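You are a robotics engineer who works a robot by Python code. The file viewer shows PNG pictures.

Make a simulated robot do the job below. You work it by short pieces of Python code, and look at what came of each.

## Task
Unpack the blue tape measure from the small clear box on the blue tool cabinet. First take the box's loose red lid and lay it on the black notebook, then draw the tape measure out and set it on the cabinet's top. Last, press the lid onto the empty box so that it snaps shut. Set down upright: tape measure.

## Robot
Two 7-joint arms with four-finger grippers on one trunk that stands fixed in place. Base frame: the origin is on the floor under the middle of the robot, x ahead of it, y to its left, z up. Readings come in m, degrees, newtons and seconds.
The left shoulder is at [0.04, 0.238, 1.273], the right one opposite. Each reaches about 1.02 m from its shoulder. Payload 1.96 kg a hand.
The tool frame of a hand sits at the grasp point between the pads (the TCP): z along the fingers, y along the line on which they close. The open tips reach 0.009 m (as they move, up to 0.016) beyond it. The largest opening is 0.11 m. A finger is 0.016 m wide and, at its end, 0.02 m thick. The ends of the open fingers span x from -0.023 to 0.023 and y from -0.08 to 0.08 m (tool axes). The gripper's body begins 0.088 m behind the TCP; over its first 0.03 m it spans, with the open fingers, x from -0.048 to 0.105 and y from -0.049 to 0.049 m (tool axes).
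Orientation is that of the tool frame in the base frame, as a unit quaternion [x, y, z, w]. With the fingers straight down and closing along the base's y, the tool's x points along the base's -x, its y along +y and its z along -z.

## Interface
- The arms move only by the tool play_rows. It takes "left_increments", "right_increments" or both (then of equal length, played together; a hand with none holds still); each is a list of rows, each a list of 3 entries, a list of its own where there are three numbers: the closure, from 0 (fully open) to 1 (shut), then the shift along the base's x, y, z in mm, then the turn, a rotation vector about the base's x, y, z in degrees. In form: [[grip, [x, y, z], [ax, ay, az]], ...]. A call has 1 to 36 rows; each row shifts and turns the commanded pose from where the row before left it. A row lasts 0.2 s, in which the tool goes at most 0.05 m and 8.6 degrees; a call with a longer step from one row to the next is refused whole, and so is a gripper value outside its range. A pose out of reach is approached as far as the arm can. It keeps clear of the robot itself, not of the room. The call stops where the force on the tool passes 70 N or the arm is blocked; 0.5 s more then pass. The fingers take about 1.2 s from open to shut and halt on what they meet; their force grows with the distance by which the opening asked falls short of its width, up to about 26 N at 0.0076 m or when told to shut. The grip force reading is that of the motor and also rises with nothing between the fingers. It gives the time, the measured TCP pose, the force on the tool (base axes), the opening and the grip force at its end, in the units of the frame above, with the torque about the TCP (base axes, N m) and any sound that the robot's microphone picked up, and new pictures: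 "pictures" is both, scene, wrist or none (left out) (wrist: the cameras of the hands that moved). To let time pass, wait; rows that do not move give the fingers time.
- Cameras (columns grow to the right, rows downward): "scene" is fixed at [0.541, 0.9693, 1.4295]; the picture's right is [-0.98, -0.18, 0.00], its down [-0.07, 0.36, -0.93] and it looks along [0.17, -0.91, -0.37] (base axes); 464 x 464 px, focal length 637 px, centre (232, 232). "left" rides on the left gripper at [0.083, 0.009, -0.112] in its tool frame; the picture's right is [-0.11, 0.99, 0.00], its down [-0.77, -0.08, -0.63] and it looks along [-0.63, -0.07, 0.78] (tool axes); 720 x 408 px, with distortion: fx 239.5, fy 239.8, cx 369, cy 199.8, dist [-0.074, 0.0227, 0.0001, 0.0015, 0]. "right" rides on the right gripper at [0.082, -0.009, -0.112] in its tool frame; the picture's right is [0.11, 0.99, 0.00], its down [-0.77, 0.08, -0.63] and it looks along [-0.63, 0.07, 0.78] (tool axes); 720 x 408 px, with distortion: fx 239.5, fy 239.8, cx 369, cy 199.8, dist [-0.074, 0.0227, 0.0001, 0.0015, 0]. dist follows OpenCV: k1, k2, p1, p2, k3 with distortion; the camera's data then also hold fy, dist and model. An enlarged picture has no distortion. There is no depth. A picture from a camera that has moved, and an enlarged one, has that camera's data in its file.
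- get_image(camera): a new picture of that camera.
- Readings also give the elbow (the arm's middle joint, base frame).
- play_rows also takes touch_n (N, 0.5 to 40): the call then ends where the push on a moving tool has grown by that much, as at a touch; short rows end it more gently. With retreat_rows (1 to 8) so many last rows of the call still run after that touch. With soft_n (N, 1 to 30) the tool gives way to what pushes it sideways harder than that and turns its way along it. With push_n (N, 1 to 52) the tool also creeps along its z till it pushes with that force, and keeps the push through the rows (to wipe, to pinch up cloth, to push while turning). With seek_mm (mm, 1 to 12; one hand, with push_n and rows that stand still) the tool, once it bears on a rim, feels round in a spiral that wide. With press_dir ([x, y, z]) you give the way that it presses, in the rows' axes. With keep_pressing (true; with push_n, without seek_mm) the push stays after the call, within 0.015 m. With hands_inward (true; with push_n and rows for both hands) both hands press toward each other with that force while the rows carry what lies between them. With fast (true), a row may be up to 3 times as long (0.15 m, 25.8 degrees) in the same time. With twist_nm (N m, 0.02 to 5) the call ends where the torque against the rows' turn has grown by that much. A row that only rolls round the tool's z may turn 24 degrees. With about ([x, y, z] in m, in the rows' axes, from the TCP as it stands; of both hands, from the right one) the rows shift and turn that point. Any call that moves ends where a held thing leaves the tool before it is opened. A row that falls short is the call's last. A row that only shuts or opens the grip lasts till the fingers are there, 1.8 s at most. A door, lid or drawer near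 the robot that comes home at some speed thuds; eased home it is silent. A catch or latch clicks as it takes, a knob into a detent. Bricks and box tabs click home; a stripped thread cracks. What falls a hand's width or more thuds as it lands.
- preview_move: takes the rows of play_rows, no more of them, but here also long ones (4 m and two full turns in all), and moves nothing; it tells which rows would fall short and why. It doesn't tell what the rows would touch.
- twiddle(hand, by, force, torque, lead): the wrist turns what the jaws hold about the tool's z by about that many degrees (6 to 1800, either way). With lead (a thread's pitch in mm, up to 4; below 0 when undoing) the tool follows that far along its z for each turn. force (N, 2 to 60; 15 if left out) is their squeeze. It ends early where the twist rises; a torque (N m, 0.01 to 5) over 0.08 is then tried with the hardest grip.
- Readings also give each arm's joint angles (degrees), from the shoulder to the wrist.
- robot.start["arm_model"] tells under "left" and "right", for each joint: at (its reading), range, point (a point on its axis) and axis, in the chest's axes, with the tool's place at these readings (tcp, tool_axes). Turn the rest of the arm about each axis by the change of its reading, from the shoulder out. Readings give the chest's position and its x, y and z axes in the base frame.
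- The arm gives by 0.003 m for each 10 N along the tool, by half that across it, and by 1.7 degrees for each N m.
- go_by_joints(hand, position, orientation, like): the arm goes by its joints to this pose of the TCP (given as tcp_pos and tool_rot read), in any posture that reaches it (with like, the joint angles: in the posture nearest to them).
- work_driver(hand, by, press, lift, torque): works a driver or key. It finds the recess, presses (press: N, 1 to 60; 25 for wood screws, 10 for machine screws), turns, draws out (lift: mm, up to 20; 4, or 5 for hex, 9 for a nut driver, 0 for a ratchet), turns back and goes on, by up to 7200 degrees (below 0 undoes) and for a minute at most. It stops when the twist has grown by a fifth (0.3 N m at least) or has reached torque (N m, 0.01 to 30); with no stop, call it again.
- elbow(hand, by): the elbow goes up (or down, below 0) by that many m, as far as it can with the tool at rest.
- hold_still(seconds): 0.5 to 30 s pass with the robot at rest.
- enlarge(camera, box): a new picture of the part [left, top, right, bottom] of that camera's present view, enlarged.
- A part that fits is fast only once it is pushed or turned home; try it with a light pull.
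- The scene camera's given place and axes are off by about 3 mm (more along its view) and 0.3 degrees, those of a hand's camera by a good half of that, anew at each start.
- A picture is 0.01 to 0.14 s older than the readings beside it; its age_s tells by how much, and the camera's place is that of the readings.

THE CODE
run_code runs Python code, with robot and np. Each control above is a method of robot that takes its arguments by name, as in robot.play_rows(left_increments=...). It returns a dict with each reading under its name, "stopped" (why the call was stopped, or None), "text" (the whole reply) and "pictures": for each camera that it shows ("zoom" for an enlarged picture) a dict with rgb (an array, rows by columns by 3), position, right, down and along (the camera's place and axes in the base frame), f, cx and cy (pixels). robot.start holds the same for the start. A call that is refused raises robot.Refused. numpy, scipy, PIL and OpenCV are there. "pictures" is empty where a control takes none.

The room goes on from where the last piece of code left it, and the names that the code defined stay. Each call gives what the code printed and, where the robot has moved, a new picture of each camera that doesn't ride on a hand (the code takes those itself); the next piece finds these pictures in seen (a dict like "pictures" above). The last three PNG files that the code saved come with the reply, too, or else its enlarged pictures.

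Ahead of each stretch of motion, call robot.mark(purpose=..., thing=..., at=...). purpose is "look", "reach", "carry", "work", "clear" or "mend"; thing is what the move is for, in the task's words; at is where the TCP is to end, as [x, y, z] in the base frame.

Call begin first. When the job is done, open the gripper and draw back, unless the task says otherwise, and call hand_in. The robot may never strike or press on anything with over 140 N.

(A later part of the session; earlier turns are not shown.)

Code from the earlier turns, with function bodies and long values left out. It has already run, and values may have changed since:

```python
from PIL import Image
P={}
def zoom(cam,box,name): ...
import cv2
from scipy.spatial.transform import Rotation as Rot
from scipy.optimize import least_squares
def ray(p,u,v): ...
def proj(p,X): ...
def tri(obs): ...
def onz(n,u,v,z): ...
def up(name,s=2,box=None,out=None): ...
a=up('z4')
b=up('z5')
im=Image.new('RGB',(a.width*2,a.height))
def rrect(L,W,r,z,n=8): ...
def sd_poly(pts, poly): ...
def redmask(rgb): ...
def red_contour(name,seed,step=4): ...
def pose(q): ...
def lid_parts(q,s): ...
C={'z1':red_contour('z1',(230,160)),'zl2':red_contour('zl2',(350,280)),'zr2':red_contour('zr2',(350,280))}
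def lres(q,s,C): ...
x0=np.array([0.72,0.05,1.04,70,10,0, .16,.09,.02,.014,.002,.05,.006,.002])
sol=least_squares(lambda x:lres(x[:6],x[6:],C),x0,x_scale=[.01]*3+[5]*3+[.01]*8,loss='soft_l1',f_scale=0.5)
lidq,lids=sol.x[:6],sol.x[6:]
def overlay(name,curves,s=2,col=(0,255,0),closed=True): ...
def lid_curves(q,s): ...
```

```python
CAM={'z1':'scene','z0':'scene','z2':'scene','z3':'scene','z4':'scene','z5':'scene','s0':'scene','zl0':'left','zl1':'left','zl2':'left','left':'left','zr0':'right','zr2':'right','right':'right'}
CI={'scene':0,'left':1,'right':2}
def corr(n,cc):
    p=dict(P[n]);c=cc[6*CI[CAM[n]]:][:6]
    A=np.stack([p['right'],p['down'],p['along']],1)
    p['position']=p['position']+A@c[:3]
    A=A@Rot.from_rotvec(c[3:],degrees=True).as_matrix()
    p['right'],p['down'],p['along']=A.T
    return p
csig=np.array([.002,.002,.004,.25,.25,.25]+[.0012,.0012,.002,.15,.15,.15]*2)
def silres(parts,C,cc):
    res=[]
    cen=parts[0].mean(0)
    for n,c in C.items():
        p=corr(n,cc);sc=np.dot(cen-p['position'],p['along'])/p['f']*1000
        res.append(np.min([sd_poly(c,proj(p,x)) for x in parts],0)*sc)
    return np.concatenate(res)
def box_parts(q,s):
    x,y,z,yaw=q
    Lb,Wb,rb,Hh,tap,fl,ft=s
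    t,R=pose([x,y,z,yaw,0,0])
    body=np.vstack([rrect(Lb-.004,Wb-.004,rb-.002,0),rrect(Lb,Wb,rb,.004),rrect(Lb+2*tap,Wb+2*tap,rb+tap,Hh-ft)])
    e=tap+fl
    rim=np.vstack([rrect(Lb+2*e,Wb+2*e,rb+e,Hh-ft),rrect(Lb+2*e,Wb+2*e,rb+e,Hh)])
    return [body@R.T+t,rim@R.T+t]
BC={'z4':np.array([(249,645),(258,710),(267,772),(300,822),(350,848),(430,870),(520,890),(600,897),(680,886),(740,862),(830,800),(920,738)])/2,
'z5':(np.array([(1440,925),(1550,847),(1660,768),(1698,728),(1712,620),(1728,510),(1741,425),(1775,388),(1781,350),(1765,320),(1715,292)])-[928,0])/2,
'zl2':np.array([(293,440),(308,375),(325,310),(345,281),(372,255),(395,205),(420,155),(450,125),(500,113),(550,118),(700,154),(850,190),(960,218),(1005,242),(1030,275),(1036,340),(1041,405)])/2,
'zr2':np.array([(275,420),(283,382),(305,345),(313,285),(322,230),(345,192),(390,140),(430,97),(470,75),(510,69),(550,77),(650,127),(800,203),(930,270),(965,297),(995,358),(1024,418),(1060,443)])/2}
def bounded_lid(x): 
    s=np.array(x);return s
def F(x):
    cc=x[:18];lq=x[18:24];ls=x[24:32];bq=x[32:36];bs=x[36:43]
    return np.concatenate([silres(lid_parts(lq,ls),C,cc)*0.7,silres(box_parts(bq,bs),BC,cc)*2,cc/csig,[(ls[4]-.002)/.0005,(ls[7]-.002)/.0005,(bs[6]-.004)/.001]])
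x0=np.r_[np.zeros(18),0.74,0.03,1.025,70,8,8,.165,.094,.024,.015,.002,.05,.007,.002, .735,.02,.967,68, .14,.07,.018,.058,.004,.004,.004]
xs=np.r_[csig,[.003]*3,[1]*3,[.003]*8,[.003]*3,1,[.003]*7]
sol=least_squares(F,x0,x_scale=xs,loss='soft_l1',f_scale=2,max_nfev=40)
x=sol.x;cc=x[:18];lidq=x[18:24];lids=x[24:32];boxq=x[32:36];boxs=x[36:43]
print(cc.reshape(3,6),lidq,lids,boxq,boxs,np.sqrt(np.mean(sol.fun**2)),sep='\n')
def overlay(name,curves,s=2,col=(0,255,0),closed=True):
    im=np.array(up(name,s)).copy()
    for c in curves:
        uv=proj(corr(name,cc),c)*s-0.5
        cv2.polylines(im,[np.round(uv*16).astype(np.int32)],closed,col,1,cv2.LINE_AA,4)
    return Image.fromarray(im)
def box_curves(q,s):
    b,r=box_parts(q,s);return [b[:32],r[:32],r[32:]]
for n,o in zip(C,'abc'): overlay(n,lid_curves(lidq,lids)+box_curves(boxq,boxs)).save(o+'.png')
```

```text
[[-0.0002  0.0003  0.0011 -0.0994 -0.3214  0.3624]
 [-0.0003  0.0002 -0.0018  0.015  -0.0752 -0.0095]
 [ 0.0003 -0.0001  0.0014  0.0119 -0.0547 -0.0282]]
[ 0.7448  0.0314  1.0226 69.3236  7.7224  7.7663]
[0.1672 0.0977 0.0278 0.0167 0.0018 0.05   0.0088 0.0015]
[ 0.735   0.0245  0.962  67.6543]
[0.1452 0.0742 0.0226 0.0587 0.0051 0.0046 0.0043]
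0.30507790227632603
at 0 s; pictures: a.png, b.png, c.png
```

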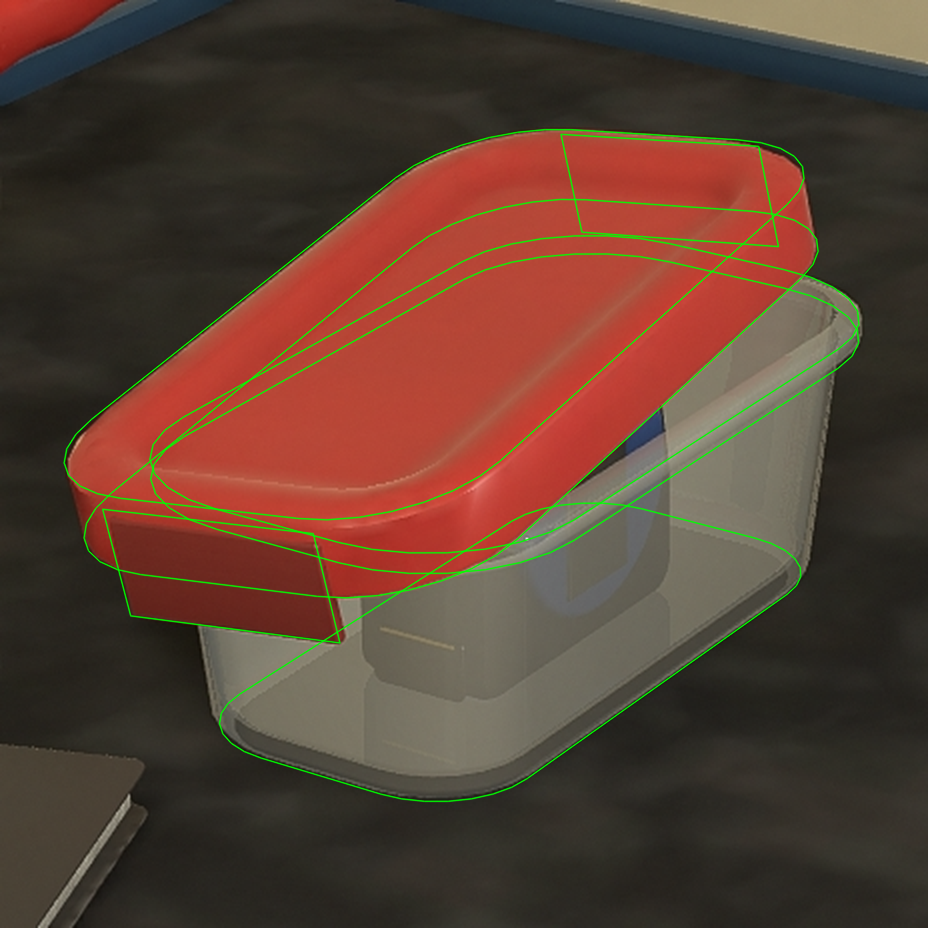

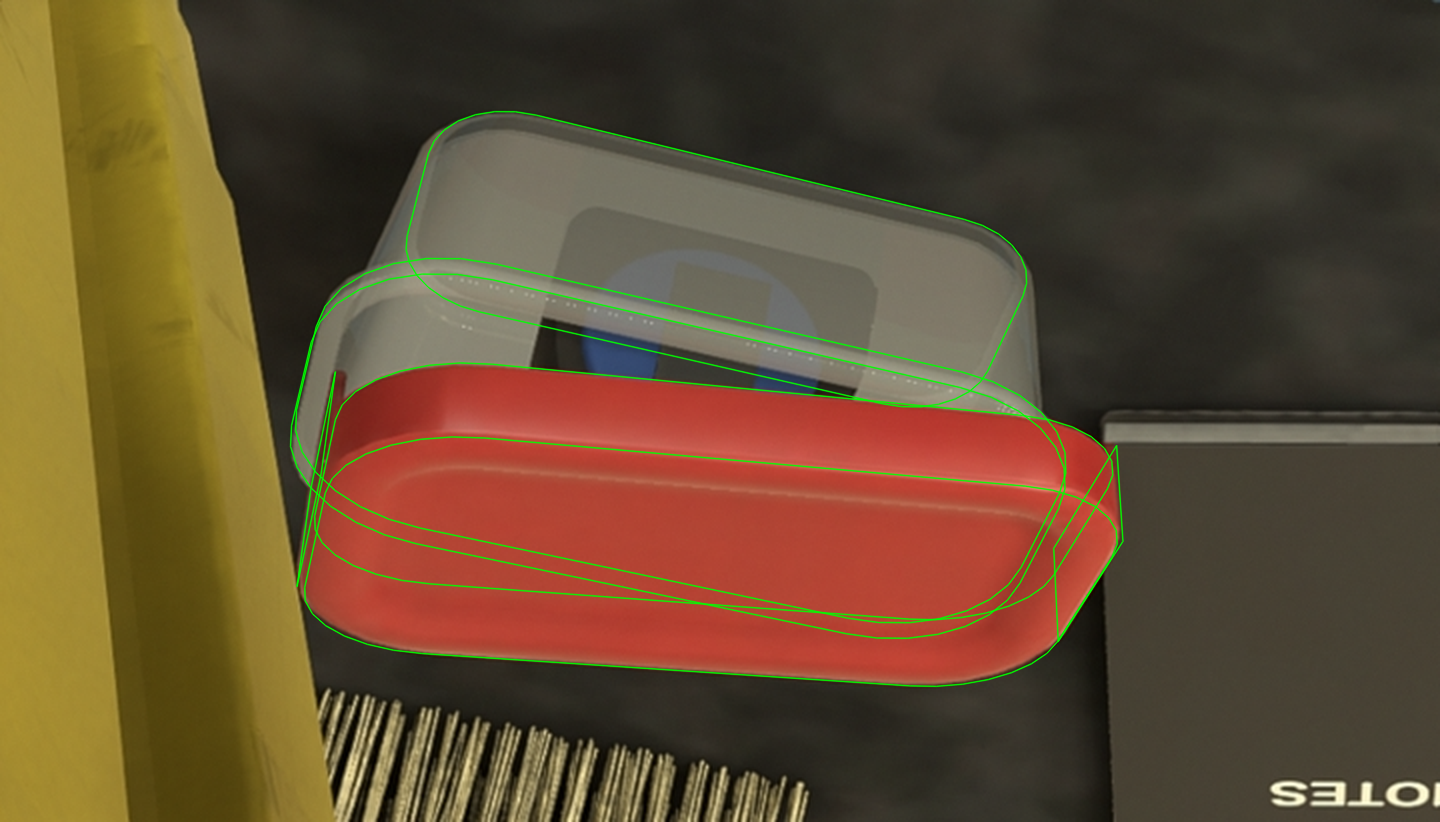

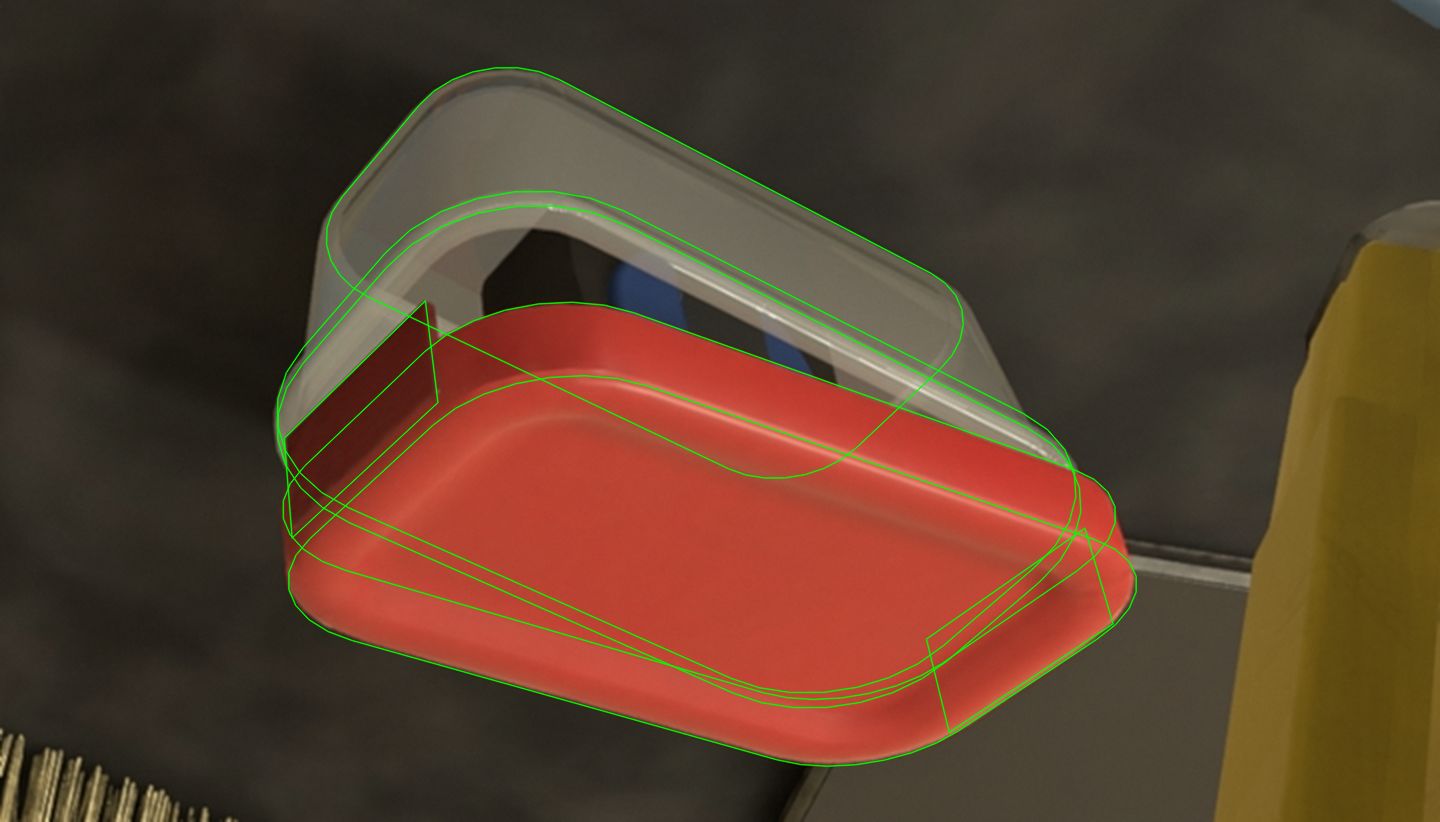

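```python
def tri(obs):
    A=np.zeros((3,3));b=np.zeros(3);R=[]
    for n,u,v in obs:
        o,d=ray(corr(n,cc),u,v);M=np.eye(3)-np.outer(d,d);A+=M;b+=M@o;R.append((o,M))
    X=np.linalg.solve(A,b)
    return X,[round(float(np.linalg.norm(M@(X-o)))*1000,1) for o,M in R]
def onz(n,u,v,z):
    o,d=ray(corr(n,cc),u,v);return o+d*(z-o[2])/d[2]
for a,b in [((437,175),(483,191)),((357,294),(693,193)),((16,252),(668,349)),((135,143),(488,349))]:
    print(tri([('z2',*a),('zl0',*b)]))
print('cab',tri([('z3',55,432),('zl1',626,208)]),tri([('z3',409,128),('zl1',84,62)]),onz('z3',100,66,.972),onz('zl1',495,360,.972))
print('brush',onz('s0',103,264,.963),onz('s0',157,238,.963),tri([('s0',186,187),('right',296,252)]))
R0=np.diag([-1.,1,-1])
def toolR(Rl,lean): return Rl@Rot.from_euler('y',-lean,degrees=True).as_matrix()@R0
def Rz(a): return Rot.from_euler('z',a,degrees=True).as_matrix()
S=robot.start
def cur(h,r=None):
    r=r or S
    return np.array(r[h+'_tcp_pos']),Rot.from_quat(r[h+'_tool_rot']).as_matrix()
def longrows(p,R,wps,g=0):
    rows=[]
    for p2,R2 in wps:
        rows.append([g,list(map(float,(p2-p)*1000)),list(map(float,Rot.from_matrix(R2@R.T).as_rotvec(degrees=True)))]);p,R=p2,R2
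    return rows
t,Rl=pose(lidq)
for lean,off in [(10,.02),(12,.02),(15,.015),(15,0),(20,0)]:
    Rg=toolR(Rl,lean);pg=t+Rl@[-off,0,.013]
    pn=np.array([0.883-off,0.183,0.999]);Rn=toolR(Rz(-2.5),lean)
    wps=[(pg-Rg[:,2]*.08,Rg),(pg,Rg),(pg+[0,0,.06],Rg),(pn+[0,0,.05],Rn),(pn,Rn)]
    r=robot.preview_move(left_increments=longrows(*cur('left'),wps))
    print(lean,off,r['text'])
```

```text
(array([0.7894, 0.1118, 0.974 ]), [0.4, 0.4])
(array([0.7951, 0.2608, 0.9759]), [0.0, 0.0])
(array([1.0025, 0.2532, 0.9765]), [1.1, 1.1])
(array([1.0005, 0.1009, 0.9737]), [0.8, 0.8])
cab (array([0.727 , 0.3919, 0.9687]), [0.4, 0.4]) (array([ 0.4707, -0.2285,  0.9716]), [0.3, 0.3]) [ 0.8874 -0.3984  0.972 ] [1.1419 0.2221 0.972 ]
brush [0.955  0.0101 0.963 ] [ 0.8963 -0.1215  0.963 ] (array([ 0.8697, -0.2456,  1.0302]), [2.4, 2.4])
10 0.02 left hand would fall short: row 4, 5 (row 4: joint 7 at its end (1 is at the shoulder); short by 0.041 m and 14.0 degrees; another posture of the arm reaches the last pose)
12 0.02 left hand would fall short: row 4, 5 (row 4: joint 7 at its end (1 is at the shoulder); short by 0.031 m and 11.0 degrees; another posture of the arm reaches the last pose)
15 0.015 left hand would fall short: row 4, 5 (row 4: joint 7 at its end (1 is at the shoulder); short by 0.021 m and 7.0 degrees; another posture of the arm reaches the last pose)
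15 0 left hand would fall short: row 4, 5 (row 4: joint 7 at its end (1 is at the shoulder); short by 0.032 m and 11.0 degrees; another posture of the arm reaches the last pose)
20 0 left hand would fall short: row 4, 5 (row 4: joint 7 at its end (1 is at the shoulder); short by 0.009 m and 3.0 degrees; another posture of the arm reaches the last pose)
at 0 s; pictures: scene
```

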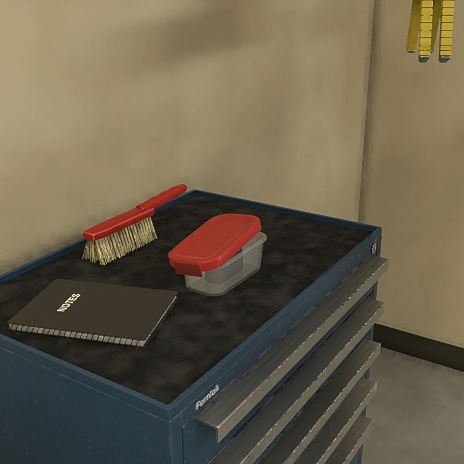

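```python
AM=S['arm_model'];CH=np.array(S['chest position'])
def fk(h,q,full=False):
    m=AM[h];R=np.eye(3);t=np.zeros(3);pts=[]
    for i in range(7):
        a=np.array(m['axis'][i]);a/=np.linalg.norm(a);p=np.array(m['point'][i])
        pts.append(R@p+t+CH)
        Ri=cv2.Rodrigues(a*np.radians(q[i]-m['at'][i]))[0]
        t=t+R@(p-Ri@p);R=R@Ri
    T=np.array(m['tool_axes']).T
    if full: return R@m['tcp']+t+CH,R@T,np.array(pts)
    return R@m['tcp']+t+CH,R@T
print(fk('left',S['left_joint angles']),cur('left'))
def ik(h,p,R,q0,w=1e-3,lim=True):
    rg=np.array(AM[h]['range'],float)
    if not lim: rg[4:]=[-400,400]
    def f(q):
        pp,RR=fk(h,q)
        return np.r_[(pp-p)*1000,Rot.from_matrix(RR@R.T).as_rotvec(degrees=True)*3,w*(q-q0)]
    s=least_squares(f,np.clip(q0,rg[:,0]+.1,rg[:,1]-.1),bounds=(rg[:,0],rg[:,1]),max_nfev=60)
    return s.x,np.linalg.norm(s.fun[:6])
def track(h,q,wps,n=8,lim=True):
    p,R=fk(h,q);q=np.array(q,float)
    for p2,R2 in wps:
        rv=Rot.from_matrix(R2@R.T).as_rotvec()
        for s in np.linspace(0,1,n+1)[1:]:
            q,e=ik(h,p+(p2-p)*s,Rot.from_rotvec(rv*s).as_matrix()@R,q,w=.02,lim=lim)
        print('  ',np.round(q,0),round(e,1),'elbow',fk(h,q,True)[2][3]);p,R=p2,R2
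    return q
for lean,off in [(15,.02),(20,.015)]:
    Rg=toolR(Rl,lean);pg=t+Rl@[-off,0,.013]
    pn=np.array([0.888-off,0.182,0.997]);Rn=toolR(Rz(-2.5),lean)
    wps=[(pg-Rg[:,2]*.08,Rg),(pg,Rg),(pg+[0,0,.06],Rg),(pn+[0,0,.05],Rn),(pn,Rn)]
    print(lean,off);track('left',S['left_joint angles'],wps,lim=False)
```

```text
(array([0.3273, 0.1623, 1.2965]), array([[-0.9981, -0.0609, -0.0014],
       [-0.0609,  0.9981, -0.0018],
       [ 0.0015, -0.0018, -1.    ]])) (array([0.3271, 0.1628, 1.2951]), array([[-0.9982, -0.0599, -0.0019],
       [-0.0599,  0.9982, -0.0021],
       [ 0.0021, -0.0019, -1.    ]]))
15 0.02
   [  98.   -8. -100.   30. -126.  125. -120.] 0.0 elbow [0.4708 0.1446 1.3257]
   [  91.   -3.  -97.   39. -127.  118. -110.] 0.0 elbow [0.4801 0.1805 1.2797]
   [  96.   -4.  -98.   38. -126.  123. -114.] 0.0 elbow [0.4775 0.1776 1.3178]
   [  90.   11.  -93.   35. -119.   89. -184.] 0.0 elbow [0.4808 0.2907 1.2736]
   [  86.   10.  -92.   33. -120.   85. -183.] 0.0 elbow [0.4803 0.286  1.2439]
20 0.015
   [  98.   -9. -102.   31. -128.  126. -119.] 0.0 elbow [0.4685 0.1351 1.3267]
   [  92.   -4. -100.   39. -130.  119. -110.] 0.0 elbow [0.479  0.1728 1.2825]
   [  97.   -5. -101.   39. -129.  124. -114.] 0.0 elbow [0.4762 0.1705 1.3207]
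   [  90.   15.  -92.   43. -122.   83. -177.] 0.0 elbow [0.4766 0.3179 1.2703]
   [  86.   14.  -92.   41. -122.   79. -175.] 0.0 elbow [0.4762 0.3138 1.2405]
at 0 s; pictures: none, as the robot has not moved
```

```python
def ik3(h,p,R,q0,j3):
    q0=np.array(q0,float);idx=[0,1,3,4,5,6]
    def mk(x):
        q=q0.copy();q[idx]=x;q[2]=j3;return q
    def f(x):
        pp,RR=fk(h,mk(x))
        return np.r_[(pp-p)*1000,Rot.from_matrix(RR@R.T).as_rotvec(degrees=True)*3]
    s=least_squares(f,q0[idx],max_nfev=60);return mk(s.x),np.linalg.norm(s.fun)
for lean,off,yaw in [(15,.02,-2.5),(15,.02,12),(18,.02,12)]:
    pn=np.array([0.888,0.182,0.997])-Rz(yaw)[:,0]*off;Rn=toolR(Rz(yaw),lean)
    print(lean,off,yaw)
    for seq in ([-92,-110,-125,-140],[-75,-55,-35,-15,0,20,40]):
        q=[86,10,-92,33,-120,85,-183]
        for j3 in seq:
            q,e=ik3('left',pn,Rn,q,j3);print('  ',np.round(q),round(e,1),fk('left',q,True)[2][3])
for lean,off,yaw in [(15,.02,8),(15,.02,12),(18,.02,5),(18,.02,8),(18,.02,12),(20,.02,5),(20,.01,8),(20,0,10)]:
    Rg=toolR(Rl,lean);pg=t+Rl@[-off,0,.013]
    pn=np.array([0.888,0.182,0.997])-Rz(yaw)[:,0]*off;Rn=toolR(Rz(yaw),lean)
    wps=[(pg-Rg[:,2]*.08,Rg),(pg,Rg),(pg+[0,0,.06],Rg),(pn+[0,0,.05],Rn),(pn,Rn)]
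    r=robot.preview_move(left_increments=longrows(*cur('left'),wps))
    print(lean,off,yaw,r['text'])
print(r.keys())
```

```text
15 0.02 -2.5
   [  86.   11.  -92.   33. -120.   85. -183.] 0.0 [0.4802 0.2866 1.2439]
   [  91.   10. -110.   33. -100.   78. -181.] 0.0 [0.4817 0.282  1.2677]
   [  94.    8. -125.   33.  -83.   72. -181.] 0.0 [0.4824 0.2727 1.2859]
   [  97.    5. -140.   33.  -66.   67. -183.] 0.0 [0.4825 0.2588 1.3012]
   [  82.   10.  -75.   33. -138.   92. -187.] 0.0 [0.4784 0.2841 1.2212]
   [  78.    8.  -55.   33. -159.   99. -193.] 0.0 [0.4759 0.2727 1.1967]
   [  74.    4.  -35.   33. -181.  105. -201.] 0.0 [0.4731 0.2533 1.1773]
   [  72.   -0.  -15.   33. -202.  108. -209.] 0.0 [0.4705 0.2279 1.1657]
   [  71.   -4.    0.   33. -216.  109. -214.] 0.0 [0.4689 0.207  1.1633]
   [  72.   -9.   20.   33. -235.  107. -219.] 0.0 [0.4675 0.1796 1.1689]
   [  75.  -13.   40.   33. -252.  102. -223.] 0.0 [0.4669 0.1563 1.1833]
15 0.02 12
   [  86.    8.  -92.   31. -124.   87. -169.] 0.0 [0.4819 0.267  1.2436]
   [  90.    7. -110.   31. -104.   80. -167.] 0.0 [0.4831 0.2629 1.265 ]
   [  93.    6. -125.   31.  -88.   75. -166.] 0.0 [0.4835 0.2544 1.2814]
   [  96.    3. -140.   31.  -70.   70. -167.] 0.0 [0.4833 0.2419 1.2952]
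   [  82.    8.  -75.   31. -142.   93. -173.] 0.0 [0.4802 0.2647 1.2231]
   [  78.    6.  -55.   31. -164.  100. -179.] 0.0 [0.4777 0.2544 1.2011]
   [  75.    2.  -35.   31. -185.  105. -186.] 0.0 [0.4748 0.2369 1.1838]
   [  73.   -2.  -15.   31. -206.  108. -193.] 0.0 [0.4719 0.2143 1.1736]
   [  72.   -5.    0.   31. -220.  108. -198.] 0.0 [0.47   0.1956 1.1716]
   [  73.  -10.   20.   31. -239.  105. -203.] 0.0 [0.4681 0.1713 1.1767]
   [  76.  -14.   40.   31. -255.  101. -205.] 0.0 [0.4671 0.1506 1.1896]
18 0.02 12
   [  86.   11.  -92.   38. -127.   85. -163.] 0.0 [0.4798 0.2898 1.2421]
   [  91.   10. -110.   38. -107.   77. -160.] 0.0 [0.4815 0.2843 1.2709]
   [  95.    8. -125.   38.  -90.   70. -159.] 0.0 [0.4821 0.273  1.2929]
   [  98.    5. -140.   38.  -73.   64. -160.] 0.0 [0.4819 0.2561 1.3115]
   [  81.   10.  -75.   38. -145.   92. -168.] 0.0 [0.4773 0.2867 1.2148]
   [  76.    8.  -55.   38. -166.  100. -176.] 0.0 [0.4736 0.273  1.1851]
   [  72.    4.  -35.   38. -187.  106. -185.] 0.0 [0.4695 0.2494 1.1617]
   [  69.   -1.  -15.   38. -208.  109. -193.] 0.0 [0.4654 0.2185 1.1479]
   [  69.   -6.    0.   38. -222.  109. -199.] 0.0 [0.4626 0.1929 1.1453]
   [  70.  -12.   20.   38. -240.  106. -205.] 0.0 [0.46   0.1599 1.1526]
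   [  73.  -17.   40.   38. -256.  100. -208.] 0.0 [0.4586 0.1321 1.1704]
15 0.02 8 every row is in reach
15 0.02 12 every row is in reach
18 0.02 5 every row is in reach
18 0.02 8 every row is in reach
18 0.02 12 every row is in reach
20 0.02 5 every row is in reach
20 0.01 8 every row is in reach
20 0 10 every row is in reach
dict_keys(['stopped', 'text', 'every row is in reach', 'pictures'])
at 0 s; pictures: scene
```

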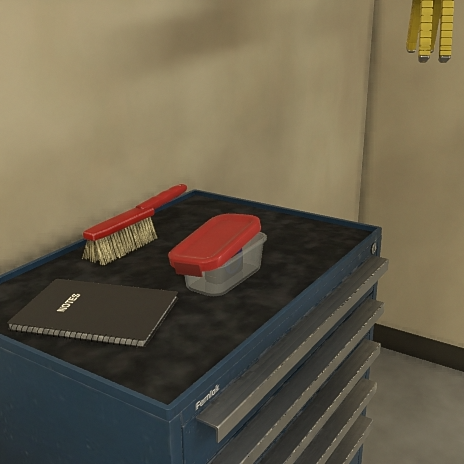

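```python
from scipy.interpolate import CubicSpline
from scipy.special import comb
def bez(ctrl,s):
    ctrl=np.array(ctrl,float);n=len(ctrl)-1
    return sum(comb(n,i)*(s[:,None]**i)*((1-s[:,None])**(n-i))*ctrl[i] for i in range(n+1))
def path_rows(p,R,ctrl,R2,g0,g1=None,vmax=42,wmax=7.5,rot=(0,1),nmin=3,ease=(True,True),gwin=(0,1)):
    s=np.linspace(0,1,401)
    pos=bez([p]+list(ctrl),s)
    rv=Rot.from_matrix(R2@R.T).as_rotvec(degrees=True)
    a=np.clip((s-rot[0])/(rot[1]-rot[0]),0,1);a=a*a*(3-2*a)
    cost=np.r_[0,np.cumsum(np.maximum(np.linalg.norm(np.diff(pos,axis=0),axis=1)*1000/vmax,np.diff(a)*np.linalg.norm(rv)/wmax)+1e-9)]
    n=nmin
    while True:
        w=np.ones(n)
        k=np.arange(n)
        if ease[0]: w=np.minimum(w,(k+.7)/2.5)
        if ease[1]: w=np.minimum(w,(n-k-.4)/2.8)
        if w.sum()>=cost[-1]: break
        n+=1
    ss=np.interp(np.r_[0,np.cumsum(w)]/w.sum()*cost[-1],cost,s)
    pp=bez([p]+list(ctrl),ss);aa=np.interp(ss,s,a)
    g1=g0 if g1 is None else g1
    gg=g0+(g1-g0)*np.clip((ss-gwin[0])/(gwin[1]-gwin[0]),0,1)
    return [[float(gg[i+1]),[float(v) for v in (pp[i+1]-pp[i])*1000],[float(v) for v in rv*(aa[i+1]-aa[i])]] for i in range(n)]
def play(h,rows,**k):
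    global S
    S=robot.play_rows(**{h+'_increments':rows},**k)
    print('\n'.join(l for l in S['text'].split('\n') if not l.startswith(('chest','right_' if h=='left' else 'left_'))))
    return S
def snap(cam,name):
    r=robot.get_image(camera=cam);P[name]=r['pictures'][cam];CAM[name]=cam;return P[name]
def zoom(cam,box,name):
    r=robot.enlarge(camera=cam,box=[int(b) for b in box]);P[name]=r['pictures']['zoom'];CAM[name]=cam;return P[name]
LEAN=15;OFF=.016
t,Rl=pose(lidq)
Rg=toolR(Rl,LEAN);pg=t+Rl@[-OFF,0,.012]
pre=pg+Rl[:,2]*.065
p,R=cur('left')
rows=path_rows(p,R,[p+(pre-p)*[.5,.4,.05],pre+[-.02,0,.08],pre],Rg,0,rot=(0,.95))
print(len(rows),robot.preview_move(left_increments=rows)['text'])
robot.mark(purpose='reach',thing='red lid',at=[float(v) for v in pg])
play('left',rows)
print(pre)
snap('left','l1');up('l1',2,out='a.png')
```

```text
15 every row is in reach
time: 3.5
left_tcp_pos: [0.751, 0.0227, 1.1019]
left_tool_rot: [-0.555, 0.827, 0.091, 0.014]
left_force: [-0.6, -1.0, 0.8]
left_ft_torque: [-0.01, -0.01, 0.01]
left_gripper_width: 0.1099
left_finger_force: 0.0
left_joint angles: [96.7, -5.3, -100.0, 32.1, -125.4, 123.5, -118.8]
left_elbow: [0.4765, 0.1658, 1.3178]
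left joints allow a turn about the tool's z of: [50.0, -300.0]
[0.7526 0.0225 1.1004]
at 4 s; pictures: scene, a.png
```

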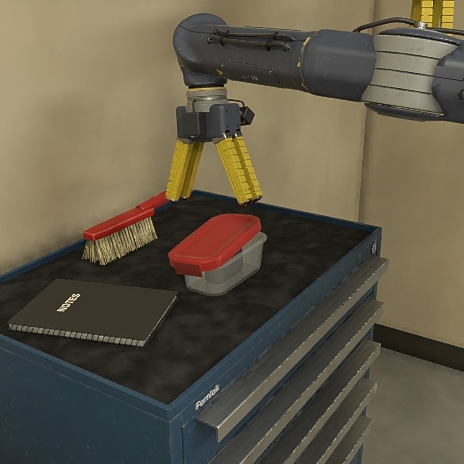

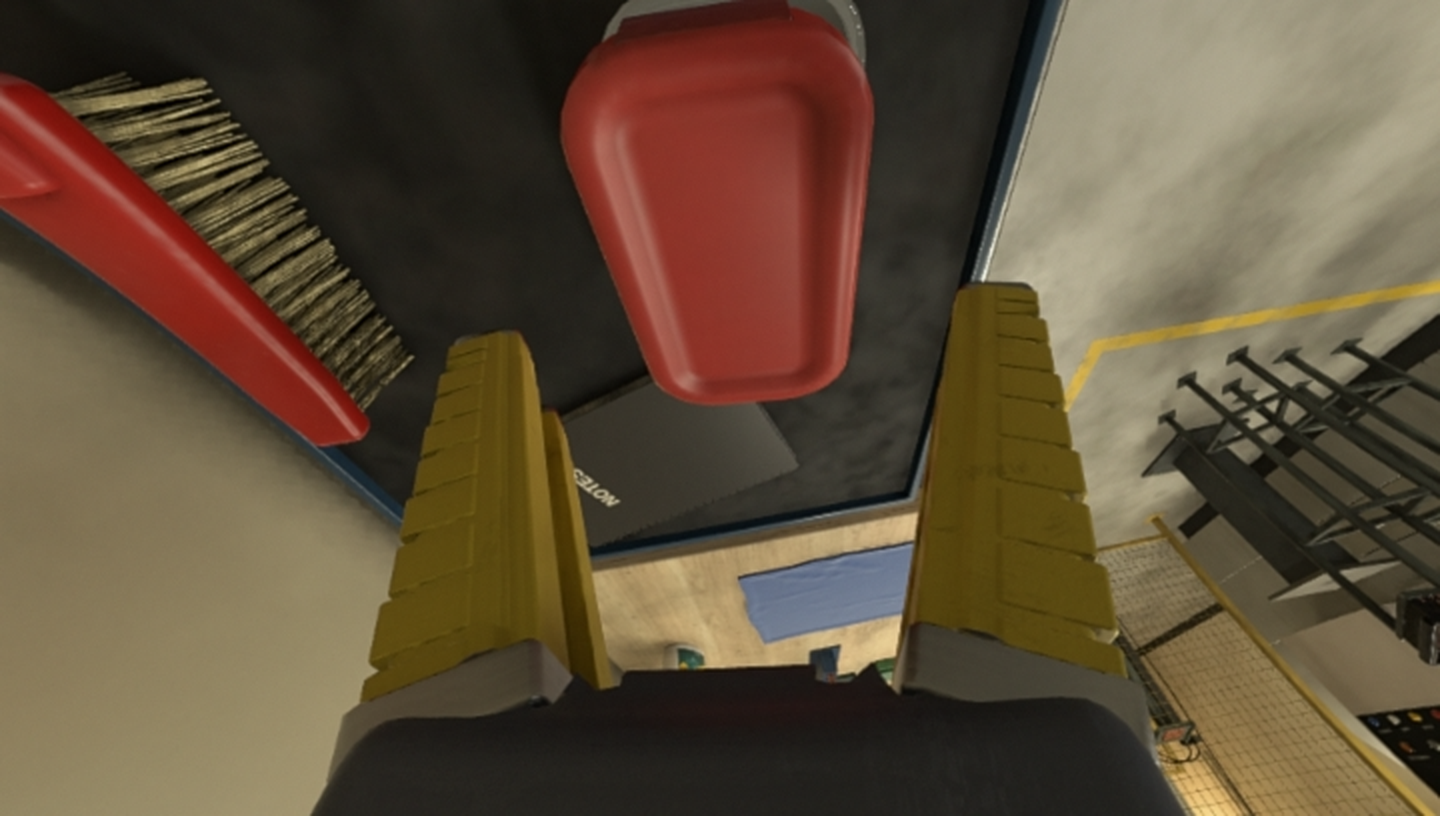

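```python
zoom('left',[180,0,540,204],'l1z')
C['l1z']=red_contour('l1z',(360,200),step=8)
def lid_parts(q,s):
    L,W,r,H,hb,wf,hf,tf=s
    t,R=pose(q)
    body=np.vstack([rrect(L,W,r,0),rrect(L,W,r,H),rrect(L-.006,W-.006,r-.003,H+hb)])
    out=[body]
    for sg in (1,-1):
        out.append(np.array([[sg*(L/2+dx),y,z] for dx in (0,tf) for y in (-wf/2,wf/2) for z in (-hf,H-.002)]))
    return [x@R.T+t for x in out]
def F(x):
    cc=x[:18];lq=x[18:24];ls=x[24:32];bq=x[32:36];bs=x[36:43]
    return np.concatenate([silres(lid_parts(lq,ls),C,cc)*0.7,silres(box_parts(bq,bs),BC,cc)*2,cc/csig,[(ls[4]-.002)/.001,(ls[7]-.002)/.001,(bs[6]-.004)/.001]])
sol=least_squares(F,x,x_scale=xs,loss='soft_l1',f_scale=2,max_nfev=40)
x=sol.x;cc=x[:18];lidq=x[18:24];lids=x[24:32];boxq=x[32:36];boxs=x[36:43]
print(cc.reshape(3,6),lidq,lids,boxq,boxs,np.sqrt(np.mean(sol.fun**2)),sep='\n')
overlay('l1z',lid_curves(lidq,lids)+box_curves(boxq,boxs)).save('a.png')
zoom('scene',[155,130,275,250],'s1z')
def fing_curves(p,R,w,zt=.009):
    out=[]
    for sy in (1,-1):
        for sx in (1,-1):
            out.append(np.array([[sx*a,sy*(w/2+b),zt] for a,b in [(.007,0),(.023,0),(.023,.02),(.007,.02)]])@R.T+p)
    return out
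overlay('s1z',fing_curves(*cur('left'),.11)+lid_curves(lidq,lids)).save('b.png')
snap('right','r1');zoom('right',[300,180,540,340],'r1z')
overlay('r1z',fing_curves(*cur('left'),.11)+lid_curves(lidq,lids)).save('c.png')
```

```text
[[-0.0003  0.0008  0.0008 -0.1576 -0.2778  0.1958]
 [-0.0002  0.0006 -0.003   0.2277 -0.0747  0.0127]
 [-0.0001 -0.0005  0.0015  0.1478 -0.0387 -0.0372]]
[ 0.7442  0.0312  1.0209 69.484   7.6931  7.8539]
[0.1685 0.0981 0.0289 0.0163 0.0018 0.0502 0.0091 0.0009]
[ 0.7342  0.0243  0.9602 67.7063]
[0.1456 0.0742 0.0227 0.0588 0.0051 0.0046 0.0042]
0.3046221230054704
at 4 s; pictures: a.png, b.png, c.png
```

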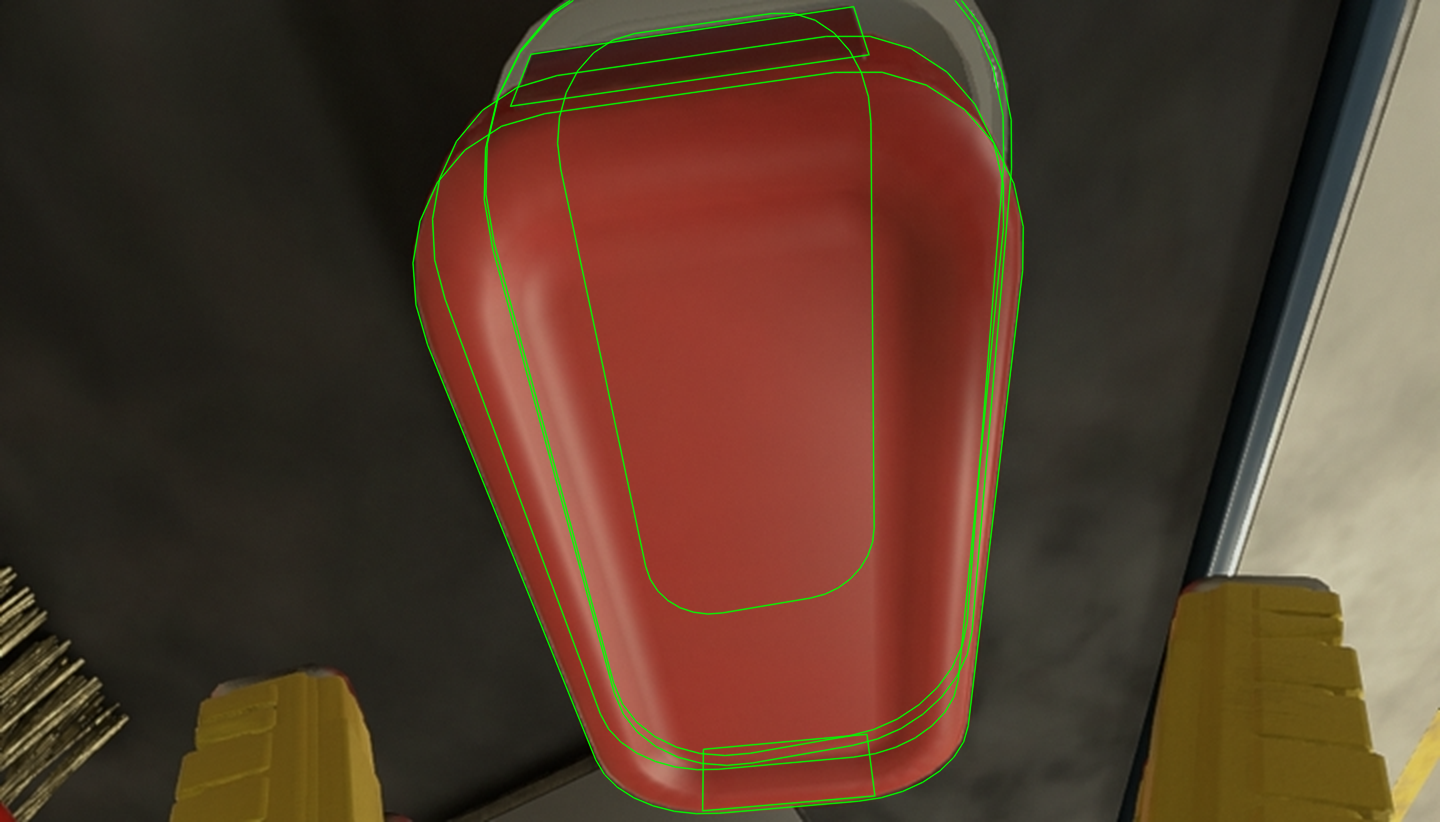

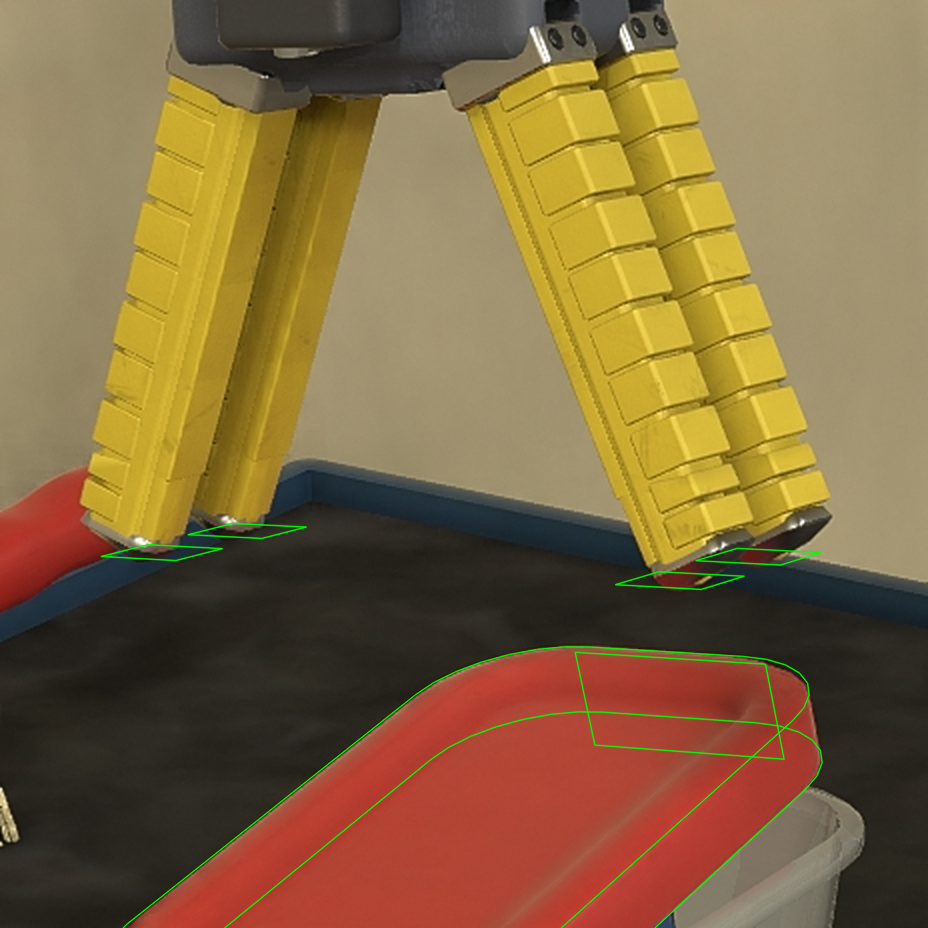

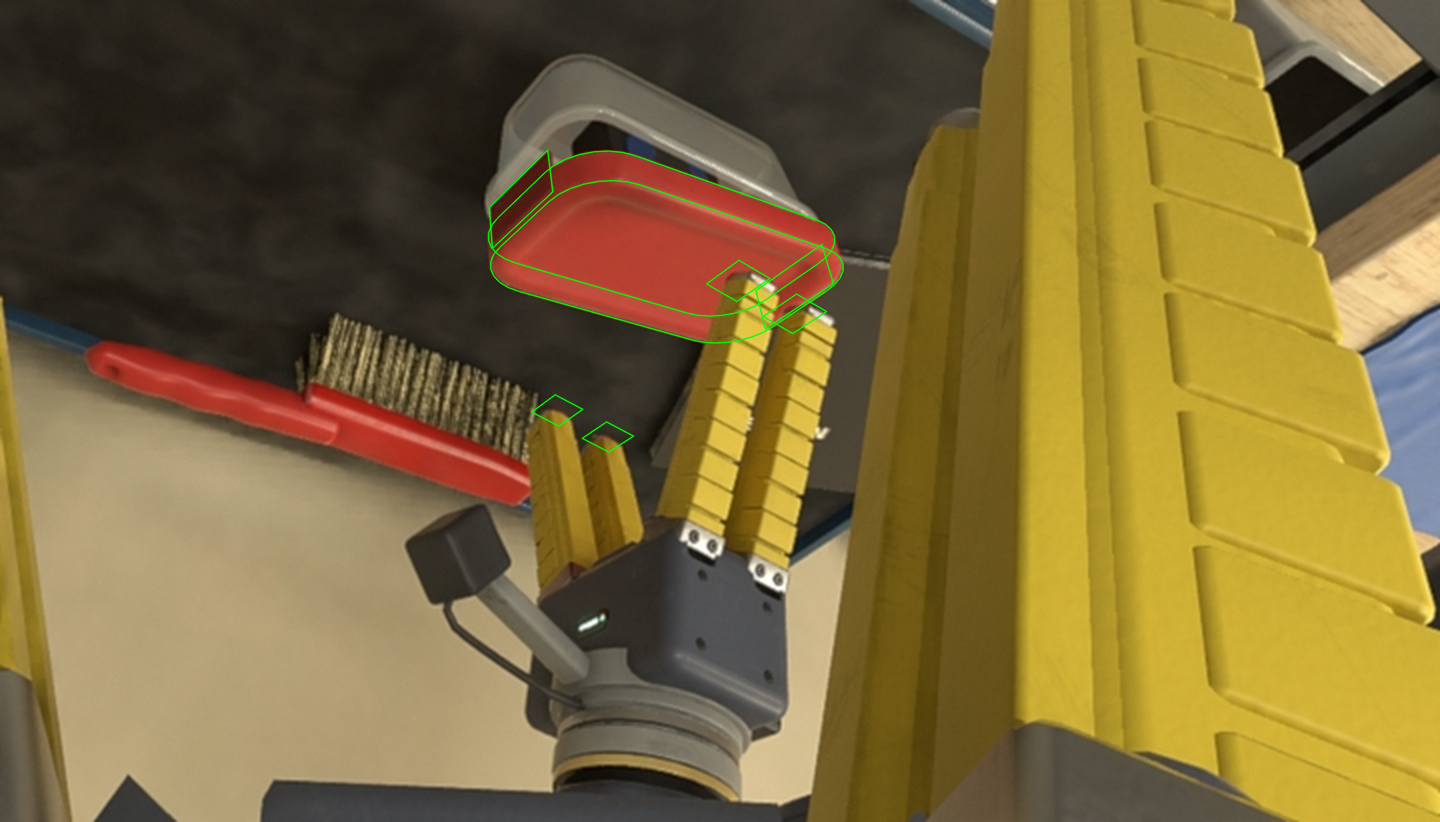

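```python
for j4 in (2,5,10,15,20,25,30,35):
    pts=fk('left',[90,0,-90,j4,0,0,0],True)[2];print(j4,np.linalg.norm(pts[5]-pts[1]))
t,Rl=pose(lidq)
for lean,off,yaw in [(10,.025,15),(11,.022,15),(12,.02,12),(12,.02,15),(13,.018,12),(13,.018,15),(14,.015,12)]:
    Rg=toolR(Rl,lean);pg=t+Rl@[-off,0,.013]
    pn=np.array([0.886,0.182,0.996])-Rz(yaw)[:,0]*off;Rn=toolR(Rz(yaw),lean)
    wps=[(pg,Rg),(pg+[0,0,.05],Rg),(pn+[0,0,.05],Rn),(pn,Rn),(pn-[0,0,.012],Rn)]
    r=robot.preview_move(left_increments=longrows(*cur('left'),wps))
    print(lean,off,yaw,r['text'],ik3('left',pn,Rn,[86,10,-92,33,-120,85,-183],-105))
zoom('scene',[160,160,205,205],'f1');zoom('scene',[225,165,270,210],'f2')
a=up('f1');b=up('f2')
im=Image.new('RGB',(a.width*2,a.height));im.paste(a,(0,0));im.paste(b,(a.width,0));im.save('a.png')
```

```text
2 0.7871038459064678
5 0.7882180867234421
10 0.7888933365542994
15 0.7880904024660965
20 0.7858108849394144
25 0.7820593293248735
30 0.776843221475384
35 0.7701729807561714
10 0.025 15 left hand would fall short: row 3, 4, 5 (row 3: joint 7 at its end (1 is at the shoulder); short by 0.008 m and 2.0 degrees; no clear posture reaches the last pose from here; it does with the tool turned by [8.0, -29.0, 0.0] degrees about the base axes) (array([  87.5643,    0.0162, -105.    ,   12.5526, -107.1271,   90.0136, -178.5893]), np.float64(4.524920523678379e-13))
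11 0.022 15 left hand would fall short: row 5 (row 5: joint 7 at its end (1 is at the shoulder); short by 0.012 m and 0.0 degrees; another posture of the arm reaches the last pose) (array([  87.8617,    1.318 , -105.    ,   15.6874, -107.5068,   88.4654, -176.01  ]), np.float64(1.873996287268752e-09))
12 0.02 12 left hand would fall short: row 3 (row 3: joint 7 at its end (1 is at the shoulder); short by 0.007 m and 2.0 degrees; another posture of the arm reaches the last pose) (array([  88.4152,    3.8609, -105.    ,   21.2436, -107.5746,   86.3076, -175.0767]), np.float64(3.6060536043627526e-13))
12 0.02 15 every row is in reach (array([  88.2169,    2.8523, -105.    ,   19.4326, -108.0996,   86.9273, -173.0241]), np.float64(4.0195352215601995e-13))
13 0.018 12 every row is in reach (array([  88.6036,    4.8041, -105.    ,   23.5728, -108.0621,   84.9346, -172.9641]), np.float64(7.814224392943054e-11))
13 0.018 15 every row is in reach (array([  88.4398,    3.9146, -105.    ,   22.0606, -108.6619,   85.5646, -170.7265]), np.float64(3.23931325236179e-10))
14 0.015 12 every row is in reach (array([  88.6324,    5.1683, -105.    ,   24.479 , -108.3734,   83.7098, -171.7516]), np.float64(9.654648924913142e-11))
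at 4 s; pictures: scene, a.png
```

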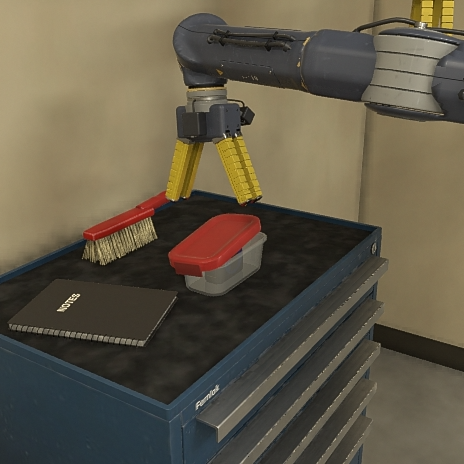

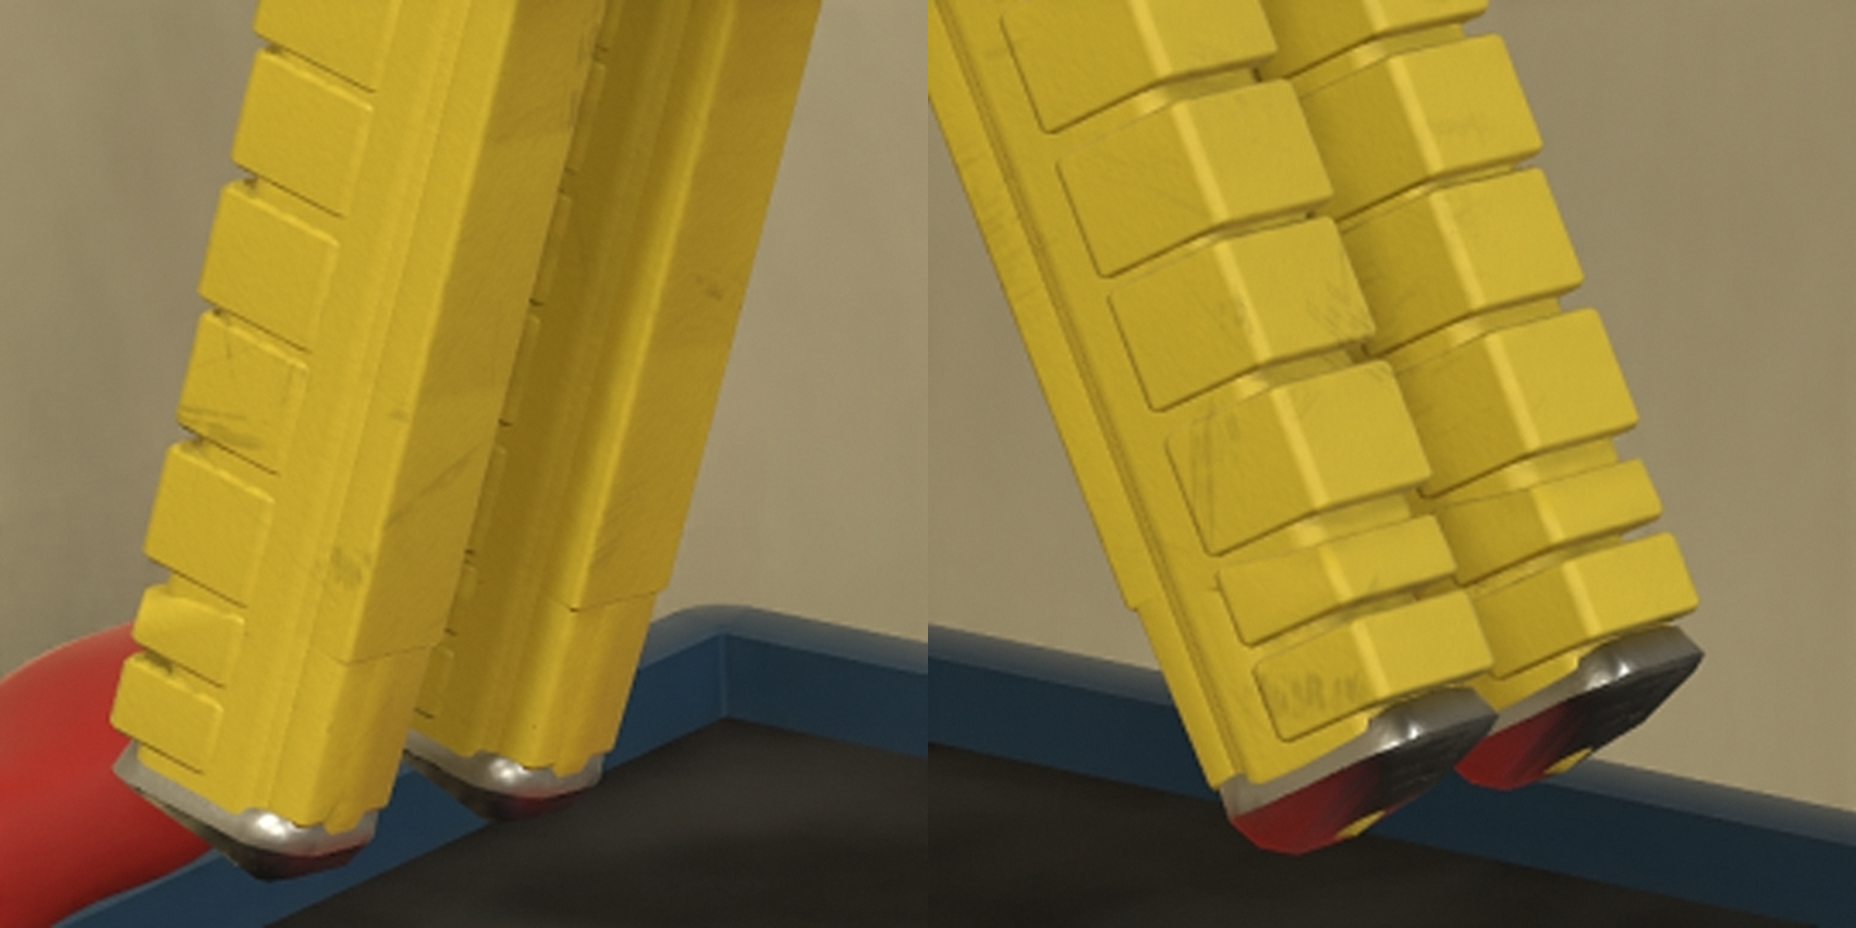

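```python
LEAN=15;OFF=.016
Rg=toolR(Rl,LEAN);pg=t+Rl@[-OFF,0,.013]
p,R=cur('left')
rows=path_rows(p,R,[pg],Rg,0,vmax=22,rot=(0,.6))
play('left',rows)
print(pg,Rl.T@(cur('left')[0]-pg),Rot.from_matrix(cur('left')[1]@Rg.T).as_rotvec(degrees=True))
zoom('scene',[160,190,280,310],'s2z');snap('left','l2');zoom('right',[352,185,472,253],'r2z')
overlay('s2z',lid_curves(lidq,lids)).save('a.png');overlay('l2',lid_curves(lidq,lids)).save('b.png');overlay('r2z',lid_curves(lidq,lids)).save('c.png')
```

```text
time: 5.0
left_tcp_pos: [0.7433, 0.0165, 1.035]
left_tool_rot: [-0.556, 0.826, 0.091, 0.014]
left_force: [-0.2, 0.1, 0.0]
left_ft_torque: [0.03, 0.01, 0.02]
left_gripper_width: 0.1099
left_finger_force: 0.0
left_joint angles: [91.6, -3.5, -98.8, 37.7, -125.7, 117.4, -110.9]
left_elbow: [0.4791, 0.1782, 1.2784]
left joints allow a turn about the tool's z of: [60.0, -290.0]
[0.7409 0.0173 1.0358] [ 0.0002 -0.0026 -0.0005] [-0.038  -0.0247 -0.043 ]
at 5 s; pictures: scene, a.png, b.png, c.png
```

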